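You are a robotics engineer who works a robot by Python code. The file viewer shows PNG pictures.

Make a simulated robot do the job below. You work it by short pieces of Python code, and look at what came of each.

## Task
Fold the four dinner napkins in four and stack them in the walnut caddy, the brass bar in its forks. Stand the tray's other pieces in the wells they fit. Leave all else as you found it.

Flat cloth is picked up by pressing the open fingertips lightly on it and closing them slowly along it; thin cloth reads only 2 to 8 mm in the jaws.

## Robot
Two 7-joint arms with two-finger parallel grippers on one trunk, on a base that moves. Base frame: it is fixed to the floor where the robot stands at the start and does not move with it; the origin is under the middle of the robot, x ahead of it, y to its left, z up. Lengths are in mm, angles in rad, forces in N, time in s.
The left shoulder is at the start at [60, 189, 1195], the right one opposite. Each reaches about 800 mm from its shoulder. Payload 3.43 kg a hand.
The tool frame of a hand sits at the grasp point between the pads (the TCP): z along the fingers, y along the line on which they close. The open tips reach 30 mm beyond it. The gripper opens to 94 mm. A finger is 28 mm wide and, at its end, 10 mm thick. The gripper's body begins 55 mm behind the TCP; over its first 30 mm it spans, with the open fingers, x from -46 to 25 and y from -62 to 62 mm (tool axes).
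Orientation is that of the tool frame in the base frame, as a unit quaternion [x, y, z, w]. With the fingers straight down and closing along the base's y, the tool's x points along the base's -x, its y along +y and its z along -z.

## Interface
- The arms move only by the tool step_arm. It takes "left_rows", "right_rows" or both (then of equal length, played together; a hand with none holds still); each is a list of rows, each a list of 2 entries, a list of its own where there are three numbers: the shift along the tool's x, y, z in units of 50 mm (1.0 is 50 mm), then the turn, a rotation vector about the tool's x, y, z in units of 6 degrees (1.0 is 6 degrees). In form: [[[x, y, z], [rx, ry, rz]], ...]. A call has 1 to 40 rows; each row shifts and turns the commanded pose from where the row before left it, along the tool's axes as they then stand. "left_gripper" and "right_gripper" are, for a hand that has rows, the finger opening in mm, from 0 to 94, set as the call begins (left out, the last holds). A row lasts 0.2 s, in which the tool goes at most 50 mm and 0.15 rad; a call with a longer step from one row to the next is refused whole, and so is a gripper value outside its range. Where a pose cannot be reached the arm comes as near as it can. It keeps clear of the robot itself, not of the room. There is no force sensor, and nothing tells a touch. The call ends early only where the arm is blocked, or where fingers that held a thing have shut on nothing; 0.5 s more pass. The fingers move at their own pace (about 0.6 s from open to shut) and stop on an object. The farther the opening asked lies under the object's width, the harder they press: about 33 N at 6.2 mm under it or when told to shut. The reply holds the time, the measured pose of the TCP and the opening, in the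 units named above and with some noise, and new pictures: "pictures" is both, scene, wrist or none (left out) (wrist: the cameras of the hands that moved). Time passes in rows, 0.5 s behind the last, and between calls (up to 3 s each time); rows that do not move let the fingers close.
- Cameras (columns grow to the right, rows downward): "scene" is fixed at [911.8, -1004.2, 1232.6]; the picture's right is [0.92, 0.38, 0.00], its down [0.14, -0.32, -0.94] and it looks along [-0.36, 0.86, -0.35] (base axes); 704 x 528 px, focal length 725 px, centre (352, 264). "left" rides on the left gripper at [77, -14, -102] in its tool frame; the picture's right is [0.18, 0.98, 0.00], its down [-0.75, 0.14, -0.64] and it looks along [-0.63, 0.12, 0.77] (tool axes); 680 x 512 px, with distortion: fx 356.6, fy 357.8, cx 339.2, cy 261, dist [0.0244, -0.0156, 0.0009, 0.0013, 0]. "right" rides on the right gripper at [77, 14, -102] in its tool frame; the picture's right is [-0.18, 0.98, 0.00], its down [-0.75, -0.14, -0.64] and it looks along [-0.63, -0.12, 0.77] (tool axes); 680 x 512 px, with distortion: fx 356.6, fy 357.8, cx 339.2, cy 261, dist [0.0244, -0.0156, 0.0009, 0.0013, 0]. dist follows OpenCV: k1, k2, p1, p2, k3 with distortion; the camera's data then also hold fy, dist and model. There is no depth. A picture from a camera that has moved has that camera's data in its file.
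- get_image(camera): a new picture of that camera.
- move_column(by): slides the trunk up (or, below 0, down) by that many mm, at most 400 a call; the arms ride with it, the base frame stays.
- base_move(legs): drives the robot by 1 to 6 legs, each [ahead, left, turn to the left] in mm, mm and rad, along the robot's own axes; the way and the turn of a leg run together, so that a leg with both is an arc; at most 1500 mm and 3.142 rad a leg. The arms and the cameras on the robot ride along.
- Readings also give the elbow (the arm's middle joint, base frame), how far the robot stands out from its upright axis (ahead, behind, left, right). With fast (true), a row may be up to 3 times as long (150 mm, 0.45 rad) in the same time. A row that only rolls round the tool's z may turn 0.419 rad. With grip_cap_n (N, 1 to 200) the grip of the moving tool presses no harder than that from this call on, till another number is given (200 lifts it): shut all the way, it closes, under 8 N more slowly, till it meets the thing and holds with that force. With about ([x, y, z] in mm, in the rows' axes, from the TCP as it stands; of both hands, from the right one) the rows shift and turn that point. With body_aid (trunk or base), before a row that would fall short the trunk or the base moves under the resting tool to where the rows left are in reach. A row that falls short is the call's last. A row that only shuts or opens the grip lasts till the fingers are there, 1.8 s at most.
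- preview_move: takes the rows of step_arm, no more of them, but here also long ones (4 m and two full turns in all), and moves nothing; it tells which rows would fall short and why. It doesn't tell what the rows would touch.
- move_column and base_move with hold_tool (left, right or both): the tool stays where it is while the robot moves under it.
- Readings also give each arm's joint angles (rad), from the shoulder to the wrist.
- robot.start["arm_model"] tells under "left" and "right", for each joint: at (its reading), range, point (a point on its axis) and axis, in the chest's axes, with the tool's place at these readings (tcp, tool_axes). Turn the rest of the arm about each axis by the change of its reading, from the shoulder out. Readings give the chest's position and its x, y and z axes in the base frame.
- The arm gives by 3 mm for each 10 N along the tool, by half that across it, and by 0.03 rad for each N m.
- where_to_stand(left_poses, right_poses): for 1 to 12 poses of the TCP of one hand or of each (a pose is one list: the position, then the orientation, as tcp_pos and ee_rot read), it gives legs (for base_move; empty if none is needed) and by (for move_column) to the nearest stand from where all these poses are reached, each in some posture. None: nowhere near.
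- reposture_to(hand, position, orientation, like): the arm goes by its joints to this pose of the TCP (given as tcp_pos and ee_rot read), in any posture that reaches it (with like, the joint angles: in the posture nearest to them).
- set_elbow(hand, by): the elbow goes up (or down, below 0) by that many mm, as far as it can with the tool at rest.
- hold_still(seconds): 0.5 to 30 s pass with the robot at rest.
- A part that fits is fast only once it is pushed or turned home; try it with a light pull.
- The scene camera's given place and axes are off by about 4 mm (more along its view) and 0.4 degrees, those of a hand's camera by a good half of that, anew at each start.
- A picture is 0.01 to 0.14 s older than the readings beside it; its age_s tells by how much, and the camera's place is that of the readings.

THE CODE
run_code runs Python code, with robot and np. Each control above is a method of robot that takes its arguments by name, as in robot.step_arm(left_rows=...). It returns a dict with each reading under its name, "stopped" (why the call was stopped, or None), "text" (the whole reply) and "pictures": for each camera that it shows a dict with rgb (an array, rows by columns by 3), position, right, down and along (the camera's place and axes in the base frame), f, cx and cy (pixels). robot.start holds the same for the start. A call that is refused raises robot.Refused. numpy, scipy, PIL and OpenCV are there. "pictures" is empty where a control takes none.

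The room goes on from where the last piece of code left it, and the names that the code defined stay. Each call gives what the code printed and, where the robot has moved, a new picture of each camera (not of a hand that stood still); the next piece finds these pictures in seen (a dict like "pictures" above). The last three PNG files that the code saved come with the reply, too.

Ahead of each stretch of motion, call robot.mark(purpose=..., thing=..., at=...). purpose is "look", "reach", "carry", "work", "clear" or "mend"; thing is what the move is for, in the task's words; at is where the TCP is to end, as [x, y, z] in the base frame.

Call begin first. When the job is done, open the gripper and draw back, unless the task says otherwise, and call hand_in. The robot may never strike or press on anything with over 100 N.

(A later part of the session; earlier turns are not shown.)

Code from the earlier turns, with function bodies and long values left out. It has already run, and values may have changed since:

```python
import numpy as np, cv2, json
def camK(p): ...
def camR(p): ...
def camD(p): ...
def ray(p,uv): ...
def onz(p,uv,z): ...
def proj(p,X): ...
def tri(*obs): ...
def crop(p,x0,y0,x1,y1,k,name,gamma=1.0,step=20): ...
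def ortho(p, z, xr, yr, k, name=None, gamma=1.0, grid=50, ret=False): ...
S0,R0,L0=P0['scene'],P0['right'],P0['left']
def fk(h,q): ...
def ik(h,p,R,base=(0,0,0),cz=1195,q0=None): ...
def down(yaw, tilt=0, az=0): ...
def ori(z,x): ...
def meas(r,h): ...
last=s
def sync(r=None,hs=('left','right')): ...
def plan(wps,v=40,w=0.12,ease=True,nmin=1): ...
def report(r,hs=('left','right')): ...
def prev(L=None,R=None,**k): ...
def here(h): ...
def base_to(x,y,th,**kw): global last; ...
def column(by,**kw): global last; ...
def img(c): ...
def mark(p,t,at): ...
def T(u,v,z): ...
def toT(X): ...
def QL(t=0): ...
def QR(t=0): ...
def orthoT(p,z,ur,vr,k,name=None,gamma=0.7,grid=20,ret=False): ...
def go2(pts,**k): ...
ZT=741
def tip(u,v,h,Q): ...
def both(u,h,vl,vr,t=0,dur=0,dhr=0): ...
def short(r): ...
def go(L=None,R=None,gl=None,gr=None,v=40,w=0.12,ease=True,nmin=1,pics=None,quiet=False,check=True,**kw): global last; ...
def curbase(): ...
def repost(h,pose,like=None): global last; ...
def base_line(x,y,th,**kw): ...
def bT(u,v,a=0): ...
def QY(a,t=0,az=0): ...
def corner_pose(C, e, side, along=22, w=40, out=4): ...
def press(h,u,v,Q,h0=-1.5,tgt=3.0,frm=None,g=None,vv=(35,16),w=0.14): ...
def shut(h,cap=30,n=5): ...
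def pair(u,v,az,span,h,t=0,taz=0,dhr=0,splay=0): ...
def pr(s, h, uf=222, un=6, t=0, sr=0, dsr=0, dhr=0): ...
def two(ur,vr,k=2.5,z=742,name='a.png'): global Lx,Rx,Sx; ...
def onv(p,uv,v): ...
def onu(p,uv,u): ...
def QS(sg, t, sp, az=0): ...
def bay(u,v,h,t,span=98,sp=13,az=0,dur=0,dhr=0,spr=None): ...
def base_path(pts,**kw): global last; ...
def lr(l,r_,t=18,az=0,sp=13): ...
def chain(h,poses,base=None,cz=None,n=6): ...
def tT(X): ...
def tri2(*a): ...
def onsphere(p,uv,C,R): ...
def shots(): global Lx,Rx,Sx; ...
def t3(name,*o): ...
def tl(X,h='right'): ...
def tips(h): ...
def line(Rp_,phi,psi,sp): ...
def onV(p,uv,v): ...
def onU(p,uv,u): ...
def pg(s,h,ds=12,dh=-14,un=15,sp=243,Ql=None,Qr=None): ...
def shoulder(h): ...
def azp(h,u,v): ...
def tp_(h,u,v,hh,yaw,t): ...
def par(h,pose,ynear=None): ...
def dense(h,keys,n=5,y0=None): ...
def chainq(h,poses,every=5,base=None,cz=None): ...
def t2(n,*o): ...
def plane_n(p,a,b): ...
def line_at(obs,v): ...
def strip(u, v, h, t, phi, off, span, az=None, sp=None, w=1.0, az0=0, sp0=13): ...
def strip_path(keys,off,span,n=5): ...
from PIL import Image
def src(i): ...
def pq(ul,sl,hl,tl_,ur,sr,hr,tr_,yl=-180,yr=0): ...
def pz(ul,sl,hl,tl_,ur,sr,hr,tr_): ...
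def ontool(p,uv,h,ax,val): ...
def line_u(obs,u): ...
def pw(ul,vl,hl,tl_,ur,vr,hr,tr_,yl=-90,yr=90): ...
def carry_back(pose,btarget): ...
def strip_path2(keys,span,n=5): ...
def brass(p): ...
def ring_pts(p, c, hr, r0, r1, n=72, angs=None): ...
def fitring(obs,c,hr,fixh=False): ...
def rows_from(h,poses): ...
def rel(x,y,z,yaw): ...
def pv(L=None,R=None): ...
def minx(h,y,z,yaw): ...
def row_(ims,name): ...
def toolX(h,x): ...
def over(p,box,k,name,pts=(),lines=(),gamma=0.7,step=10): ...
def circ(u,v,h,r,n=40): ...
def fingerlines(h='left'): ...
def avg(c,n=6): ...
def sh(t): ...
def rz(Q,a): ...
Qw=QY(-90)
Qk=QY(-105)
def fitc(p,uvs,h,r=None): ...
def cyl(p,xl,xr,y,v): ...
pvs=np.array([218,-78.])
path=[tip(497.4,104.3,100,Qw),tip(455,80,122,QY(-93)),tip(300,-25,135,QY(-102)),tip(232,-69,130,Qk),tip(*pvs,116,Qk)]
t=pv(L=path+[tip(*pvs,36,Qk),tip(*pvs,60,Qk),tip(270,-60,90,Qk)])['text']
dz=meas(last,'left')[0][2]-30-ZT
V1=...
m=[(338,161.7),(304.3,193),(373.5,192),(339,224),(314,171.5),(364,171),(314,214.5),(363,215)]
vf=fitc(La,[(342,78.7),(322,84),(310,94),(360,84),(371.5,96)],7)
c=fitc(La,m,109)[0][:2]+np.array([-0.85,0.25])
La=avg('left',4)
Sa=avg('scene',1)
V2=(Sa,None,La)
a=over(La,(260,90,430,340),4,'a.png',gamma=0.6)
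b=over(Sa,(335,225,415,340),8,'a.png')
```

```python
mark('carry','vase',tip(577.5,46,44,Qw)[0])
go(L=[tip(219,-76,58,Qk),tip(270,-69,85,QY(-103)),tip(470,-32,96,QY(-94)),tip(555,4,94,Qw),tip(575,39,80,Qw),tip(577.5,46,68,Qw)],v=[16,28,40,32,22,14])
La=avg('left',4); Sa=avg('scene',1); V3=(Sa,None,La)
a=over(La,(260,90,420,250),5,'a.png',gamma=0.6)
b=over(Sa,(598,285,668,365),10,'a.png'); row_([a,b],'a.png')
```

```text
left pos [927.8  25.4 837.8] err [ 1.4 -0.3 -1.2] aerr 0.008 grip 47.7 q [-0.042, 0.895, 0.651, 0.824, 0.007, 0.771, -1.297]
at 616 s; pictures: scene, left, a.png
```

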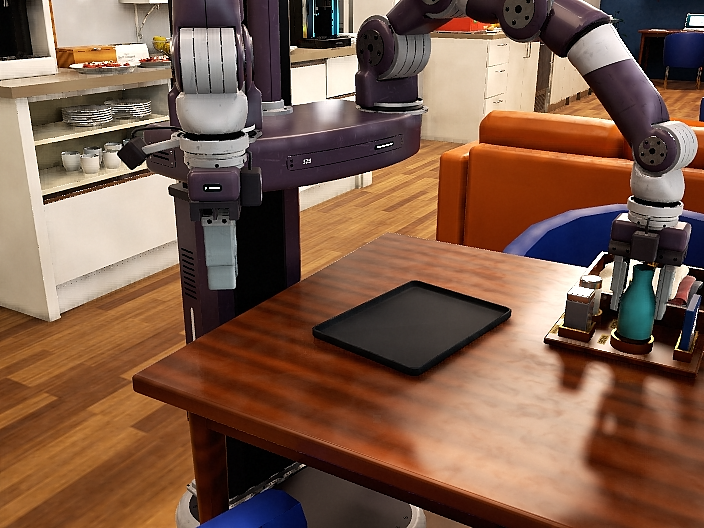

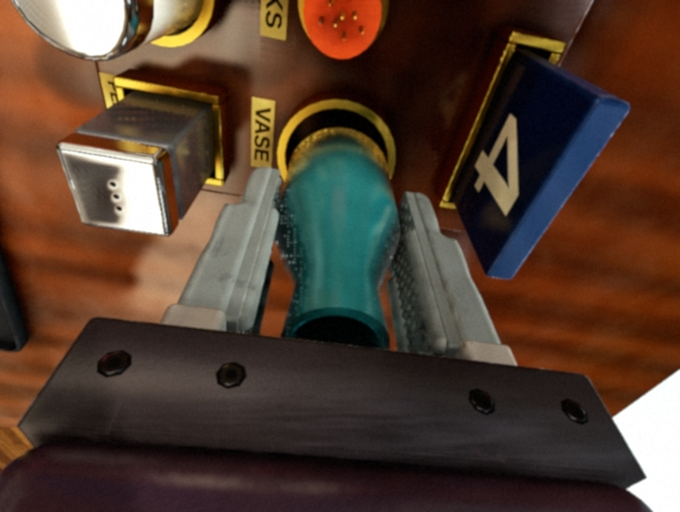

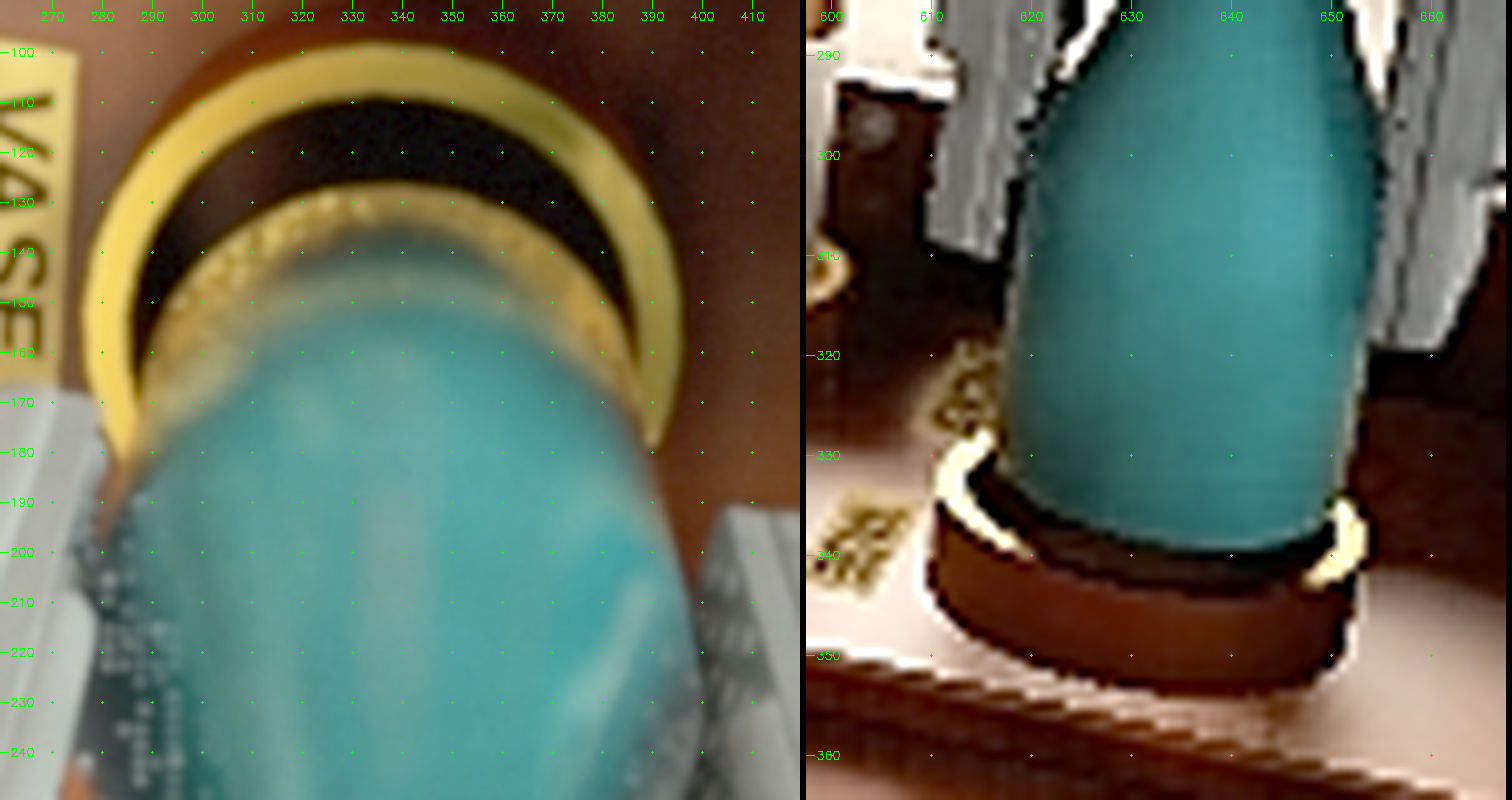

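```python
La=V3[2]
ft=[(338,126),(318,129.5),(300,141),(290,155),(358,130),(375,141),(385,157)]
ro=[(338,97.3),(310,103.5),(289,121),(278,140),(276,155),(366,104),(385,121),(395,143),(396,158)]
ri=[(338,109),(315,113.5),(297,127),(287,145),(286,158),(361,114),(377,127),(386,146)]
for b in (0,4):
    print(b,'foot',fitc(La,ft,34.6+b),fitc(La,ft,37+b),'outer',fitc(La,ro,26+b),'inner',fitc(La,ri,26+b))
print(tT(meas(last,'left')[0]))
print('mouth in hand',tT(onz(V2[2],(336,306.5),ZT+110)),tT(onz(V2[2],(338,126.5),ZT+8)))
Sa=V3[0]; print('scene',tT(onV(Sa,((616.6+651.3)/2,332),40)),tT(onV(Sa,((610+653.8)/2,335.3),40)))
```

```text
0 foot (array([578.2,  41.7,  25.5]), 0.1) (array([578. ,  42.9,  25.1]), 0.1) outer (array([576.9,  46.3,  30.5]), 0.5) inner (array([577.1,  45.9,  26. ]), 0.2)
4 foot (array([577.9,  43.7,  24.9]), 0.1) (array([577.7,  44.9,  24.5]), 0.1) outer (array([576.6,  48.1,  29.8]), 0.5) inner (array([576.8,  47.7,  25.4]), 0.2)
[579.   45.9  96.8]
mouth in hand [216.8 -61.1 110. ] [217.5 -54.5   8. ]
scene [575.8  40.   33.5] [573.7  40.   27.7]
at 616 s; pictures: none, as the robot has not moved
```

```python
go(L=[tip(576.2,49.0,62.5,Qw),tip(576.2,49.0,54.5,Qw)],v=[3.5,4],ease=False)
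La=avg('left',3); Sa=avg('scene',1); V4=(Sa,None,La)
a=over(La,(260,100,420,340),4,'a.png',gamma=0.6)
b=over(Sa,(598,285,668,365),10,'a.png'); row_([a,b],'a.png')
```

```text
left pos [926.2  28.1 824.6] err [ 0.7 -0.7 -0.9] aerr 0.008 grip 47.7 q [-0.038, 0.92, 0.656, 0.817, 0.007, 0.749, -1.3]
at 617 s; pictures: scene, left, a.png
```

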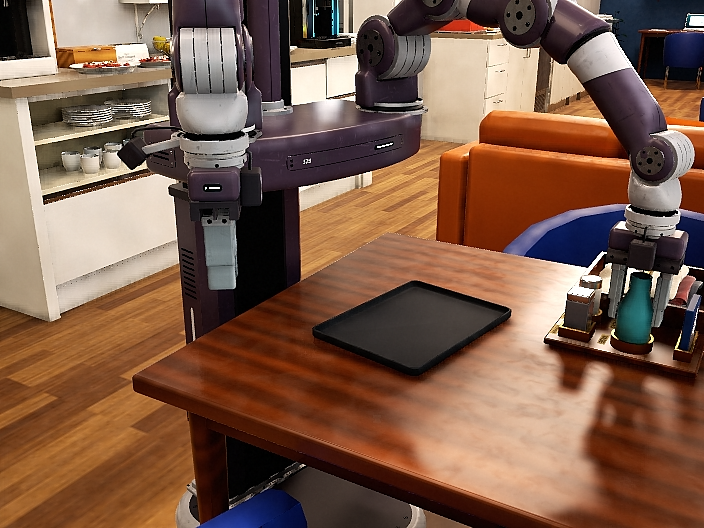

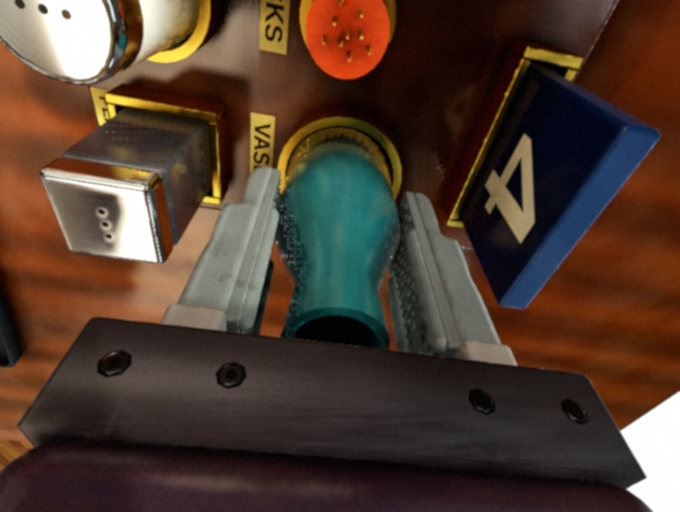

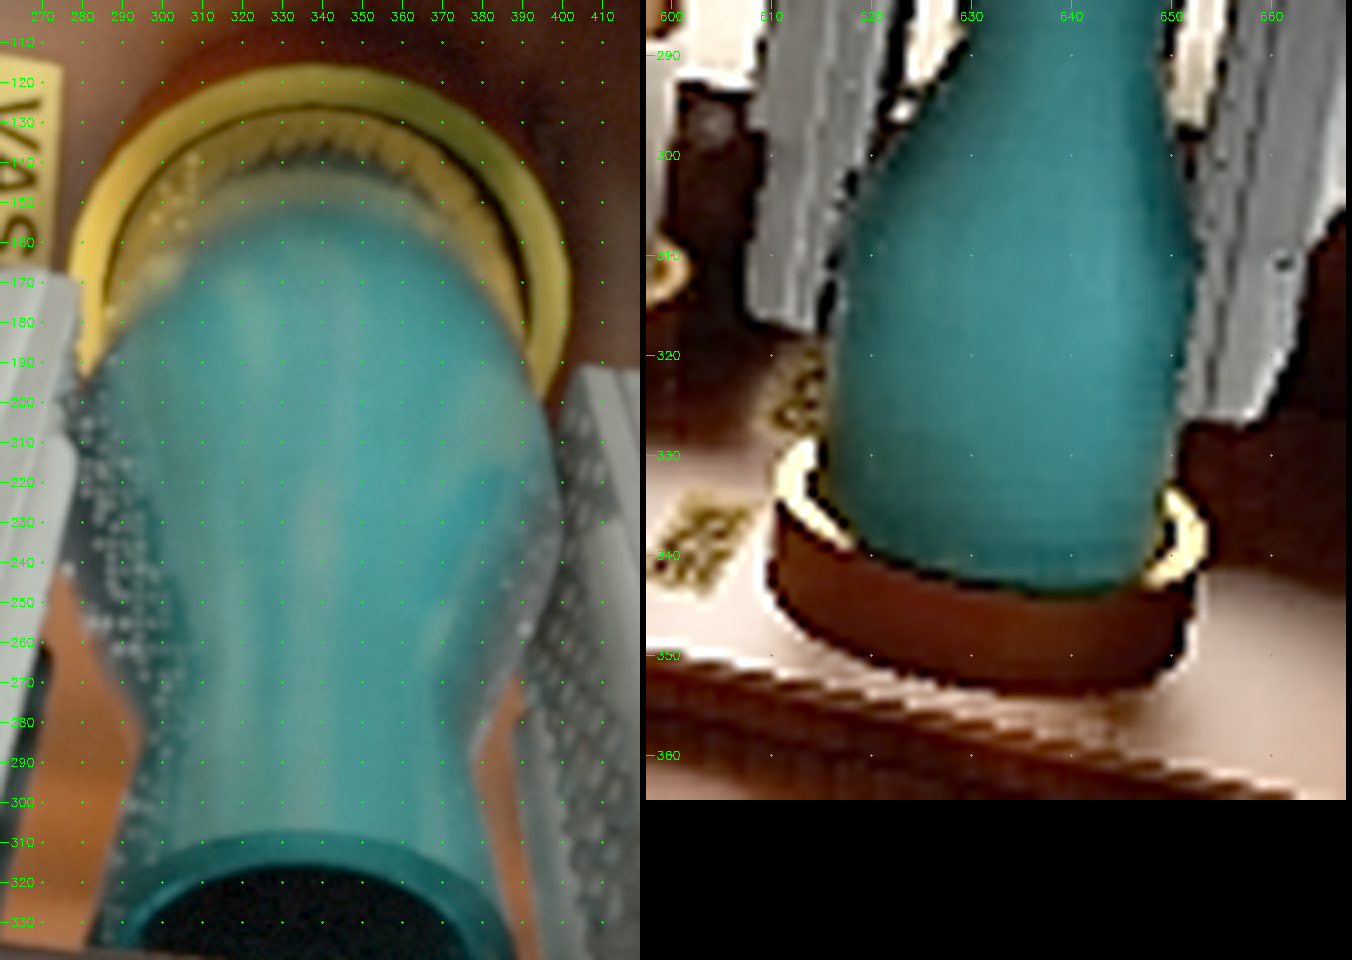

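```python
go(L=[tip(576.5,49.0,42.8,Qw)],v=5,ease=False)
La=avg('left',2); Sa=avg('scene',1); V5=(Sa,None,La)
a=over(La,(260,100,420,340),4,'a.png',gamma=0.6)
b=over(Sa,(598,285,668,365),10,'a.png'); row_([a,b],'a.png')
```

```text
left pos [927.1  27.8 815.6] err [ 1.3 -1.   1.8] aerr 0.007 grip 47.7 q [-0.038, 0.953, 0.649, 0.798, 0.002, 0.738, -1.295]
at 618 s; pictures: scene, left, a.png
```

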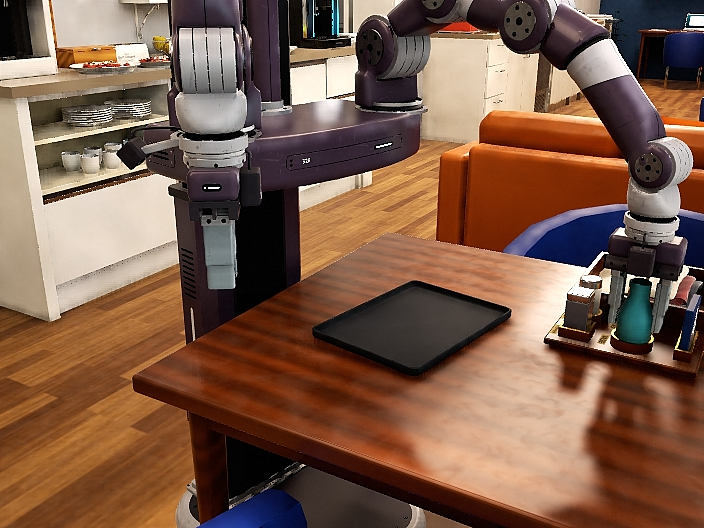

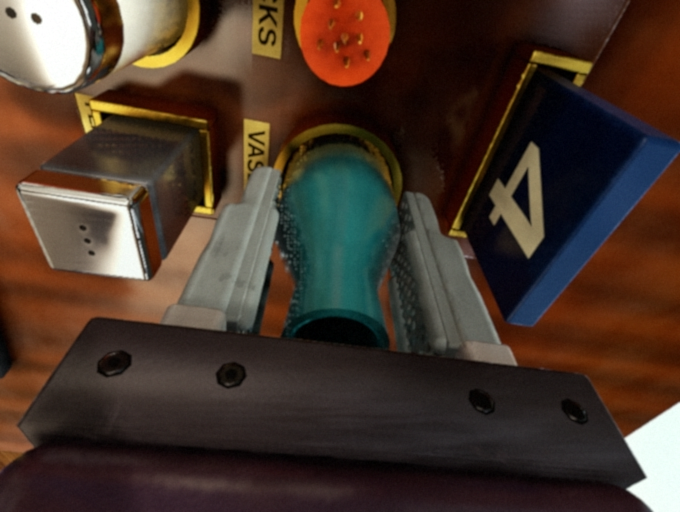

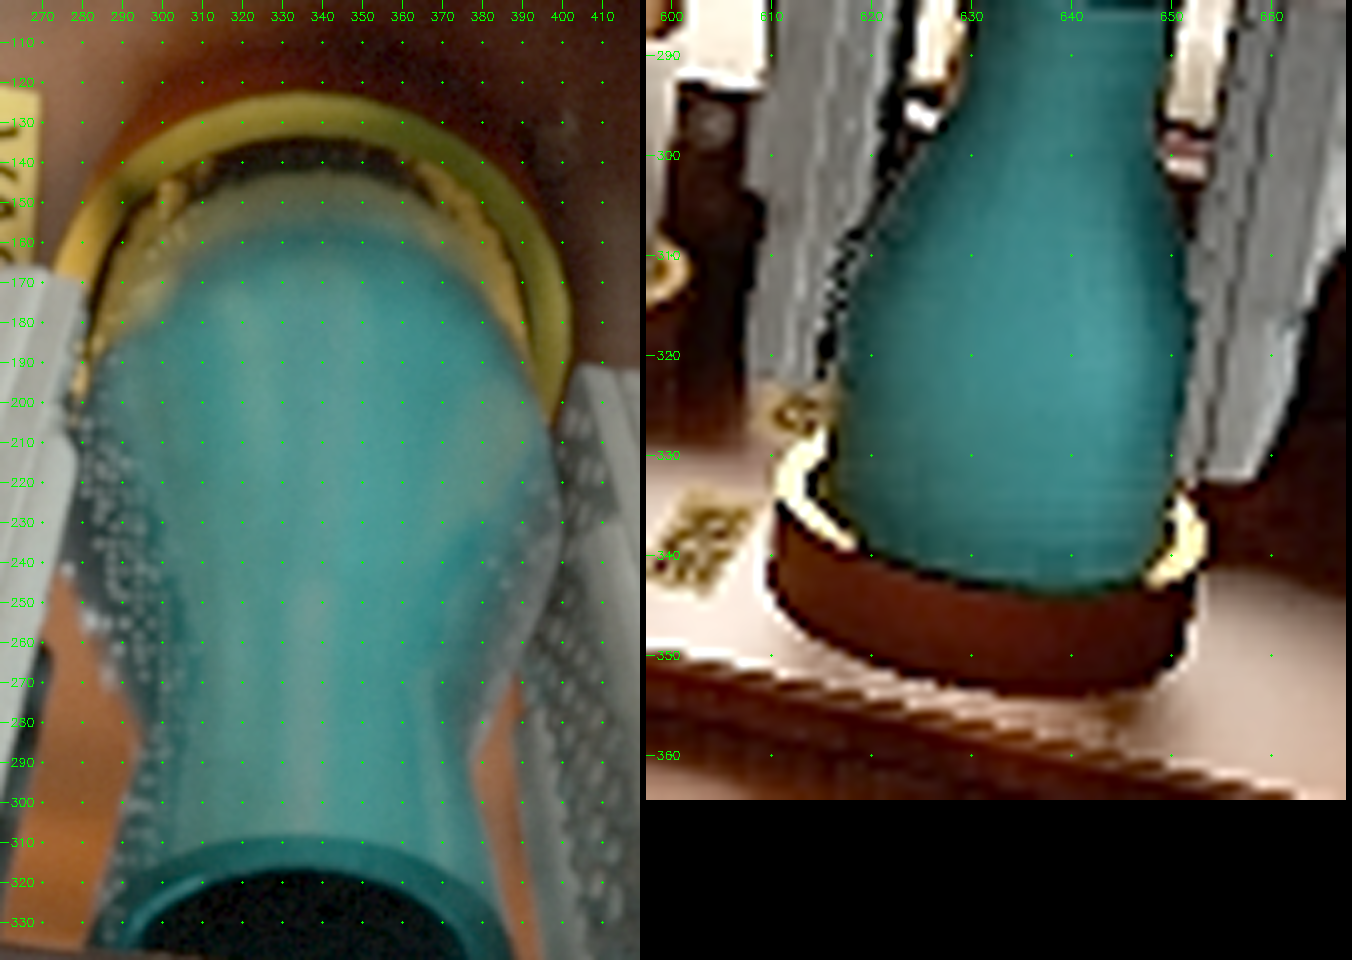

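```python
end=tip(395,275,200,QY(-90,3,15))
mark('clear','vase',end[0])
go(L=here('left'),gl=64,nmin=1,ease=False,check=False,quiet=True); print(last['left_grip_width'])
go(L=[tip(577,48.7,90,Qw),tip(577,48.7,132,Qw),tip(545,85,170,QY(-90,2,-10)),end],v=[22,28,34,40])
La=avg('left',4); Sa=avg('scene',2); F1=(Sa,img('right'),La)
crop(Sa,530,225,704,385,6,'a.png',0.7,20)
orthoT(La,ZT+50,(440,700),(110,370),4,'b.png',0.7,20)
Image.fromarray(np.hstack([S0['rgb'],Sa['rgb']])).save('c.png')
```

```text
63.6
left pos [776.4 276.9 969.7] err [ 1.1 -0.4 -1.3] aerr 0.008 grip 63.6 q [0.538, -0.099, 0.923, 1.768, 0.017, 0.501, -1.876]
at 622 s; pictures: scene, left, a.png, b.png, c.png
```

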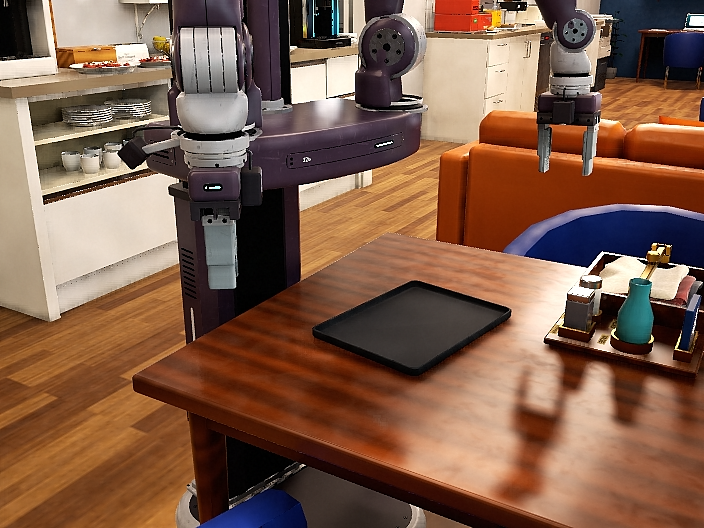

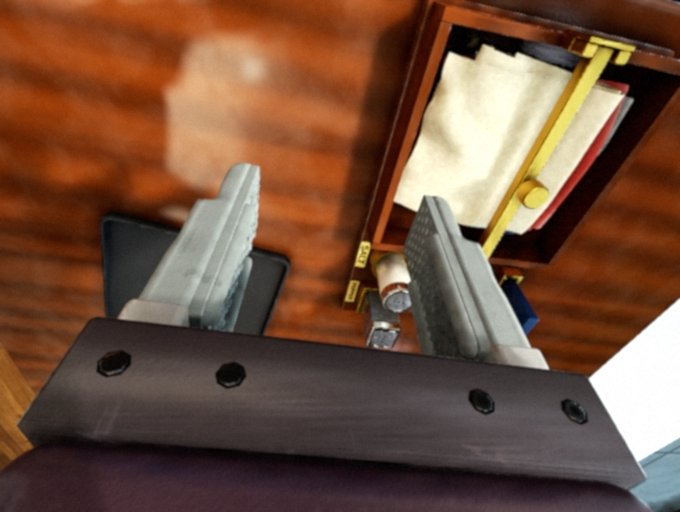

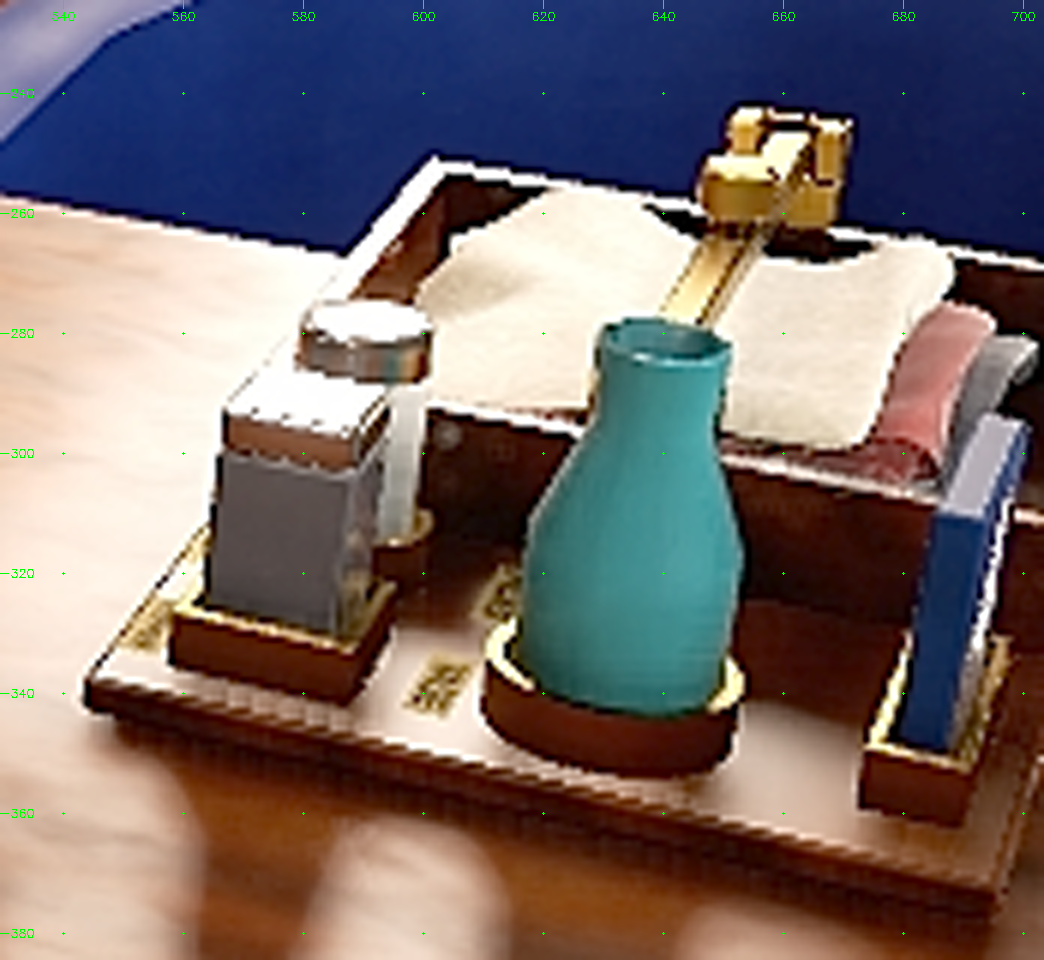

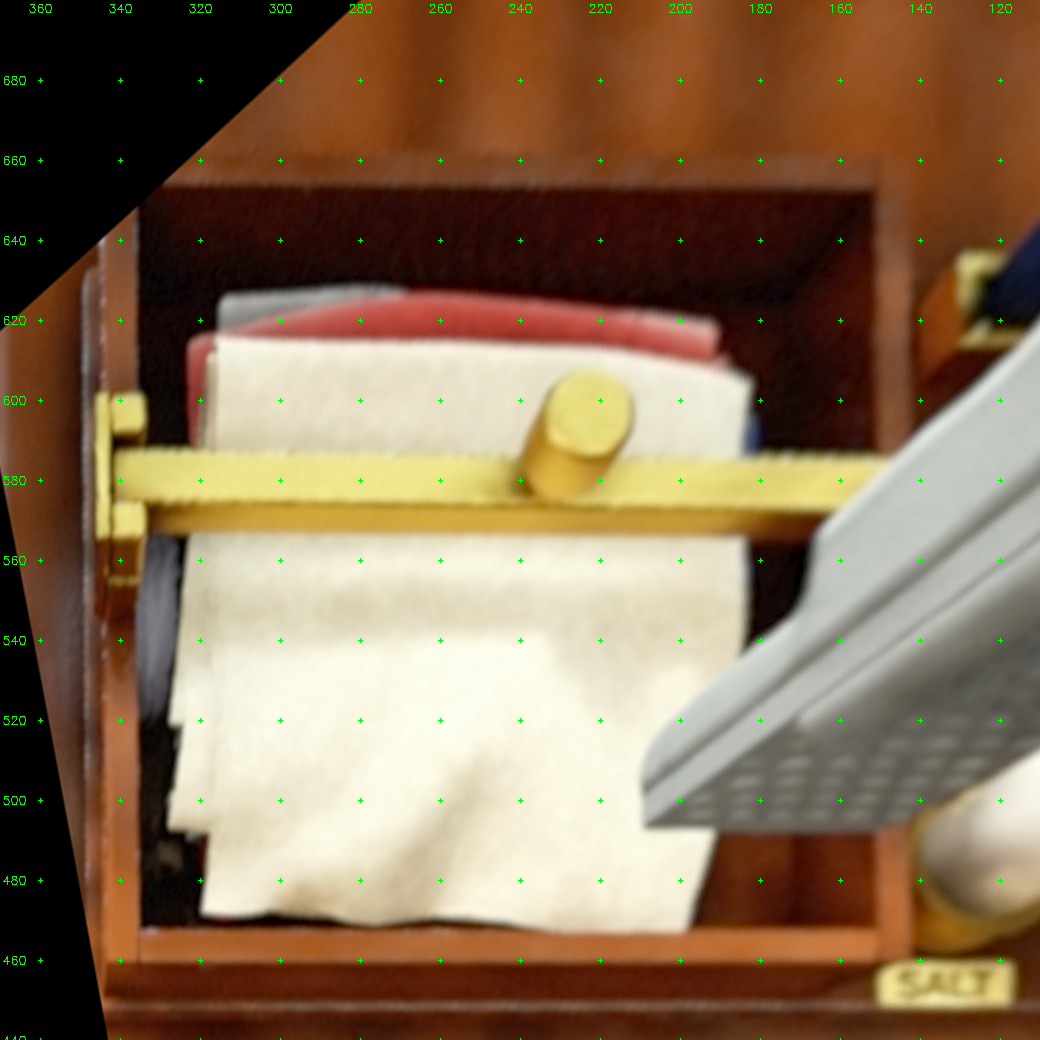

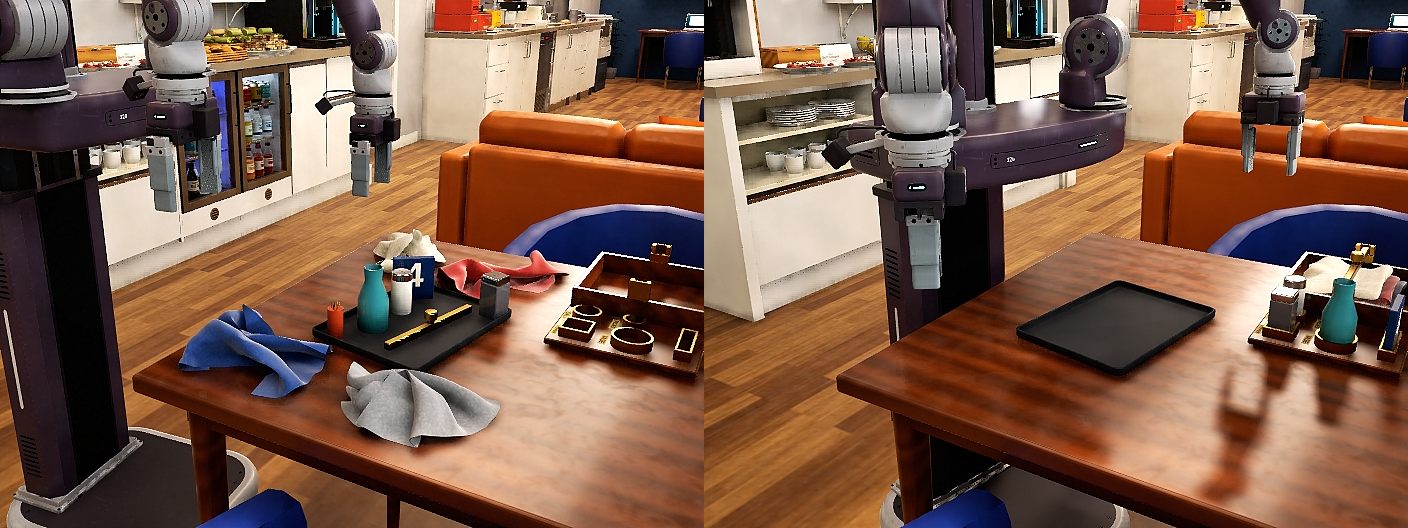

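Request:
hand_in()

```text
Handed in.
```

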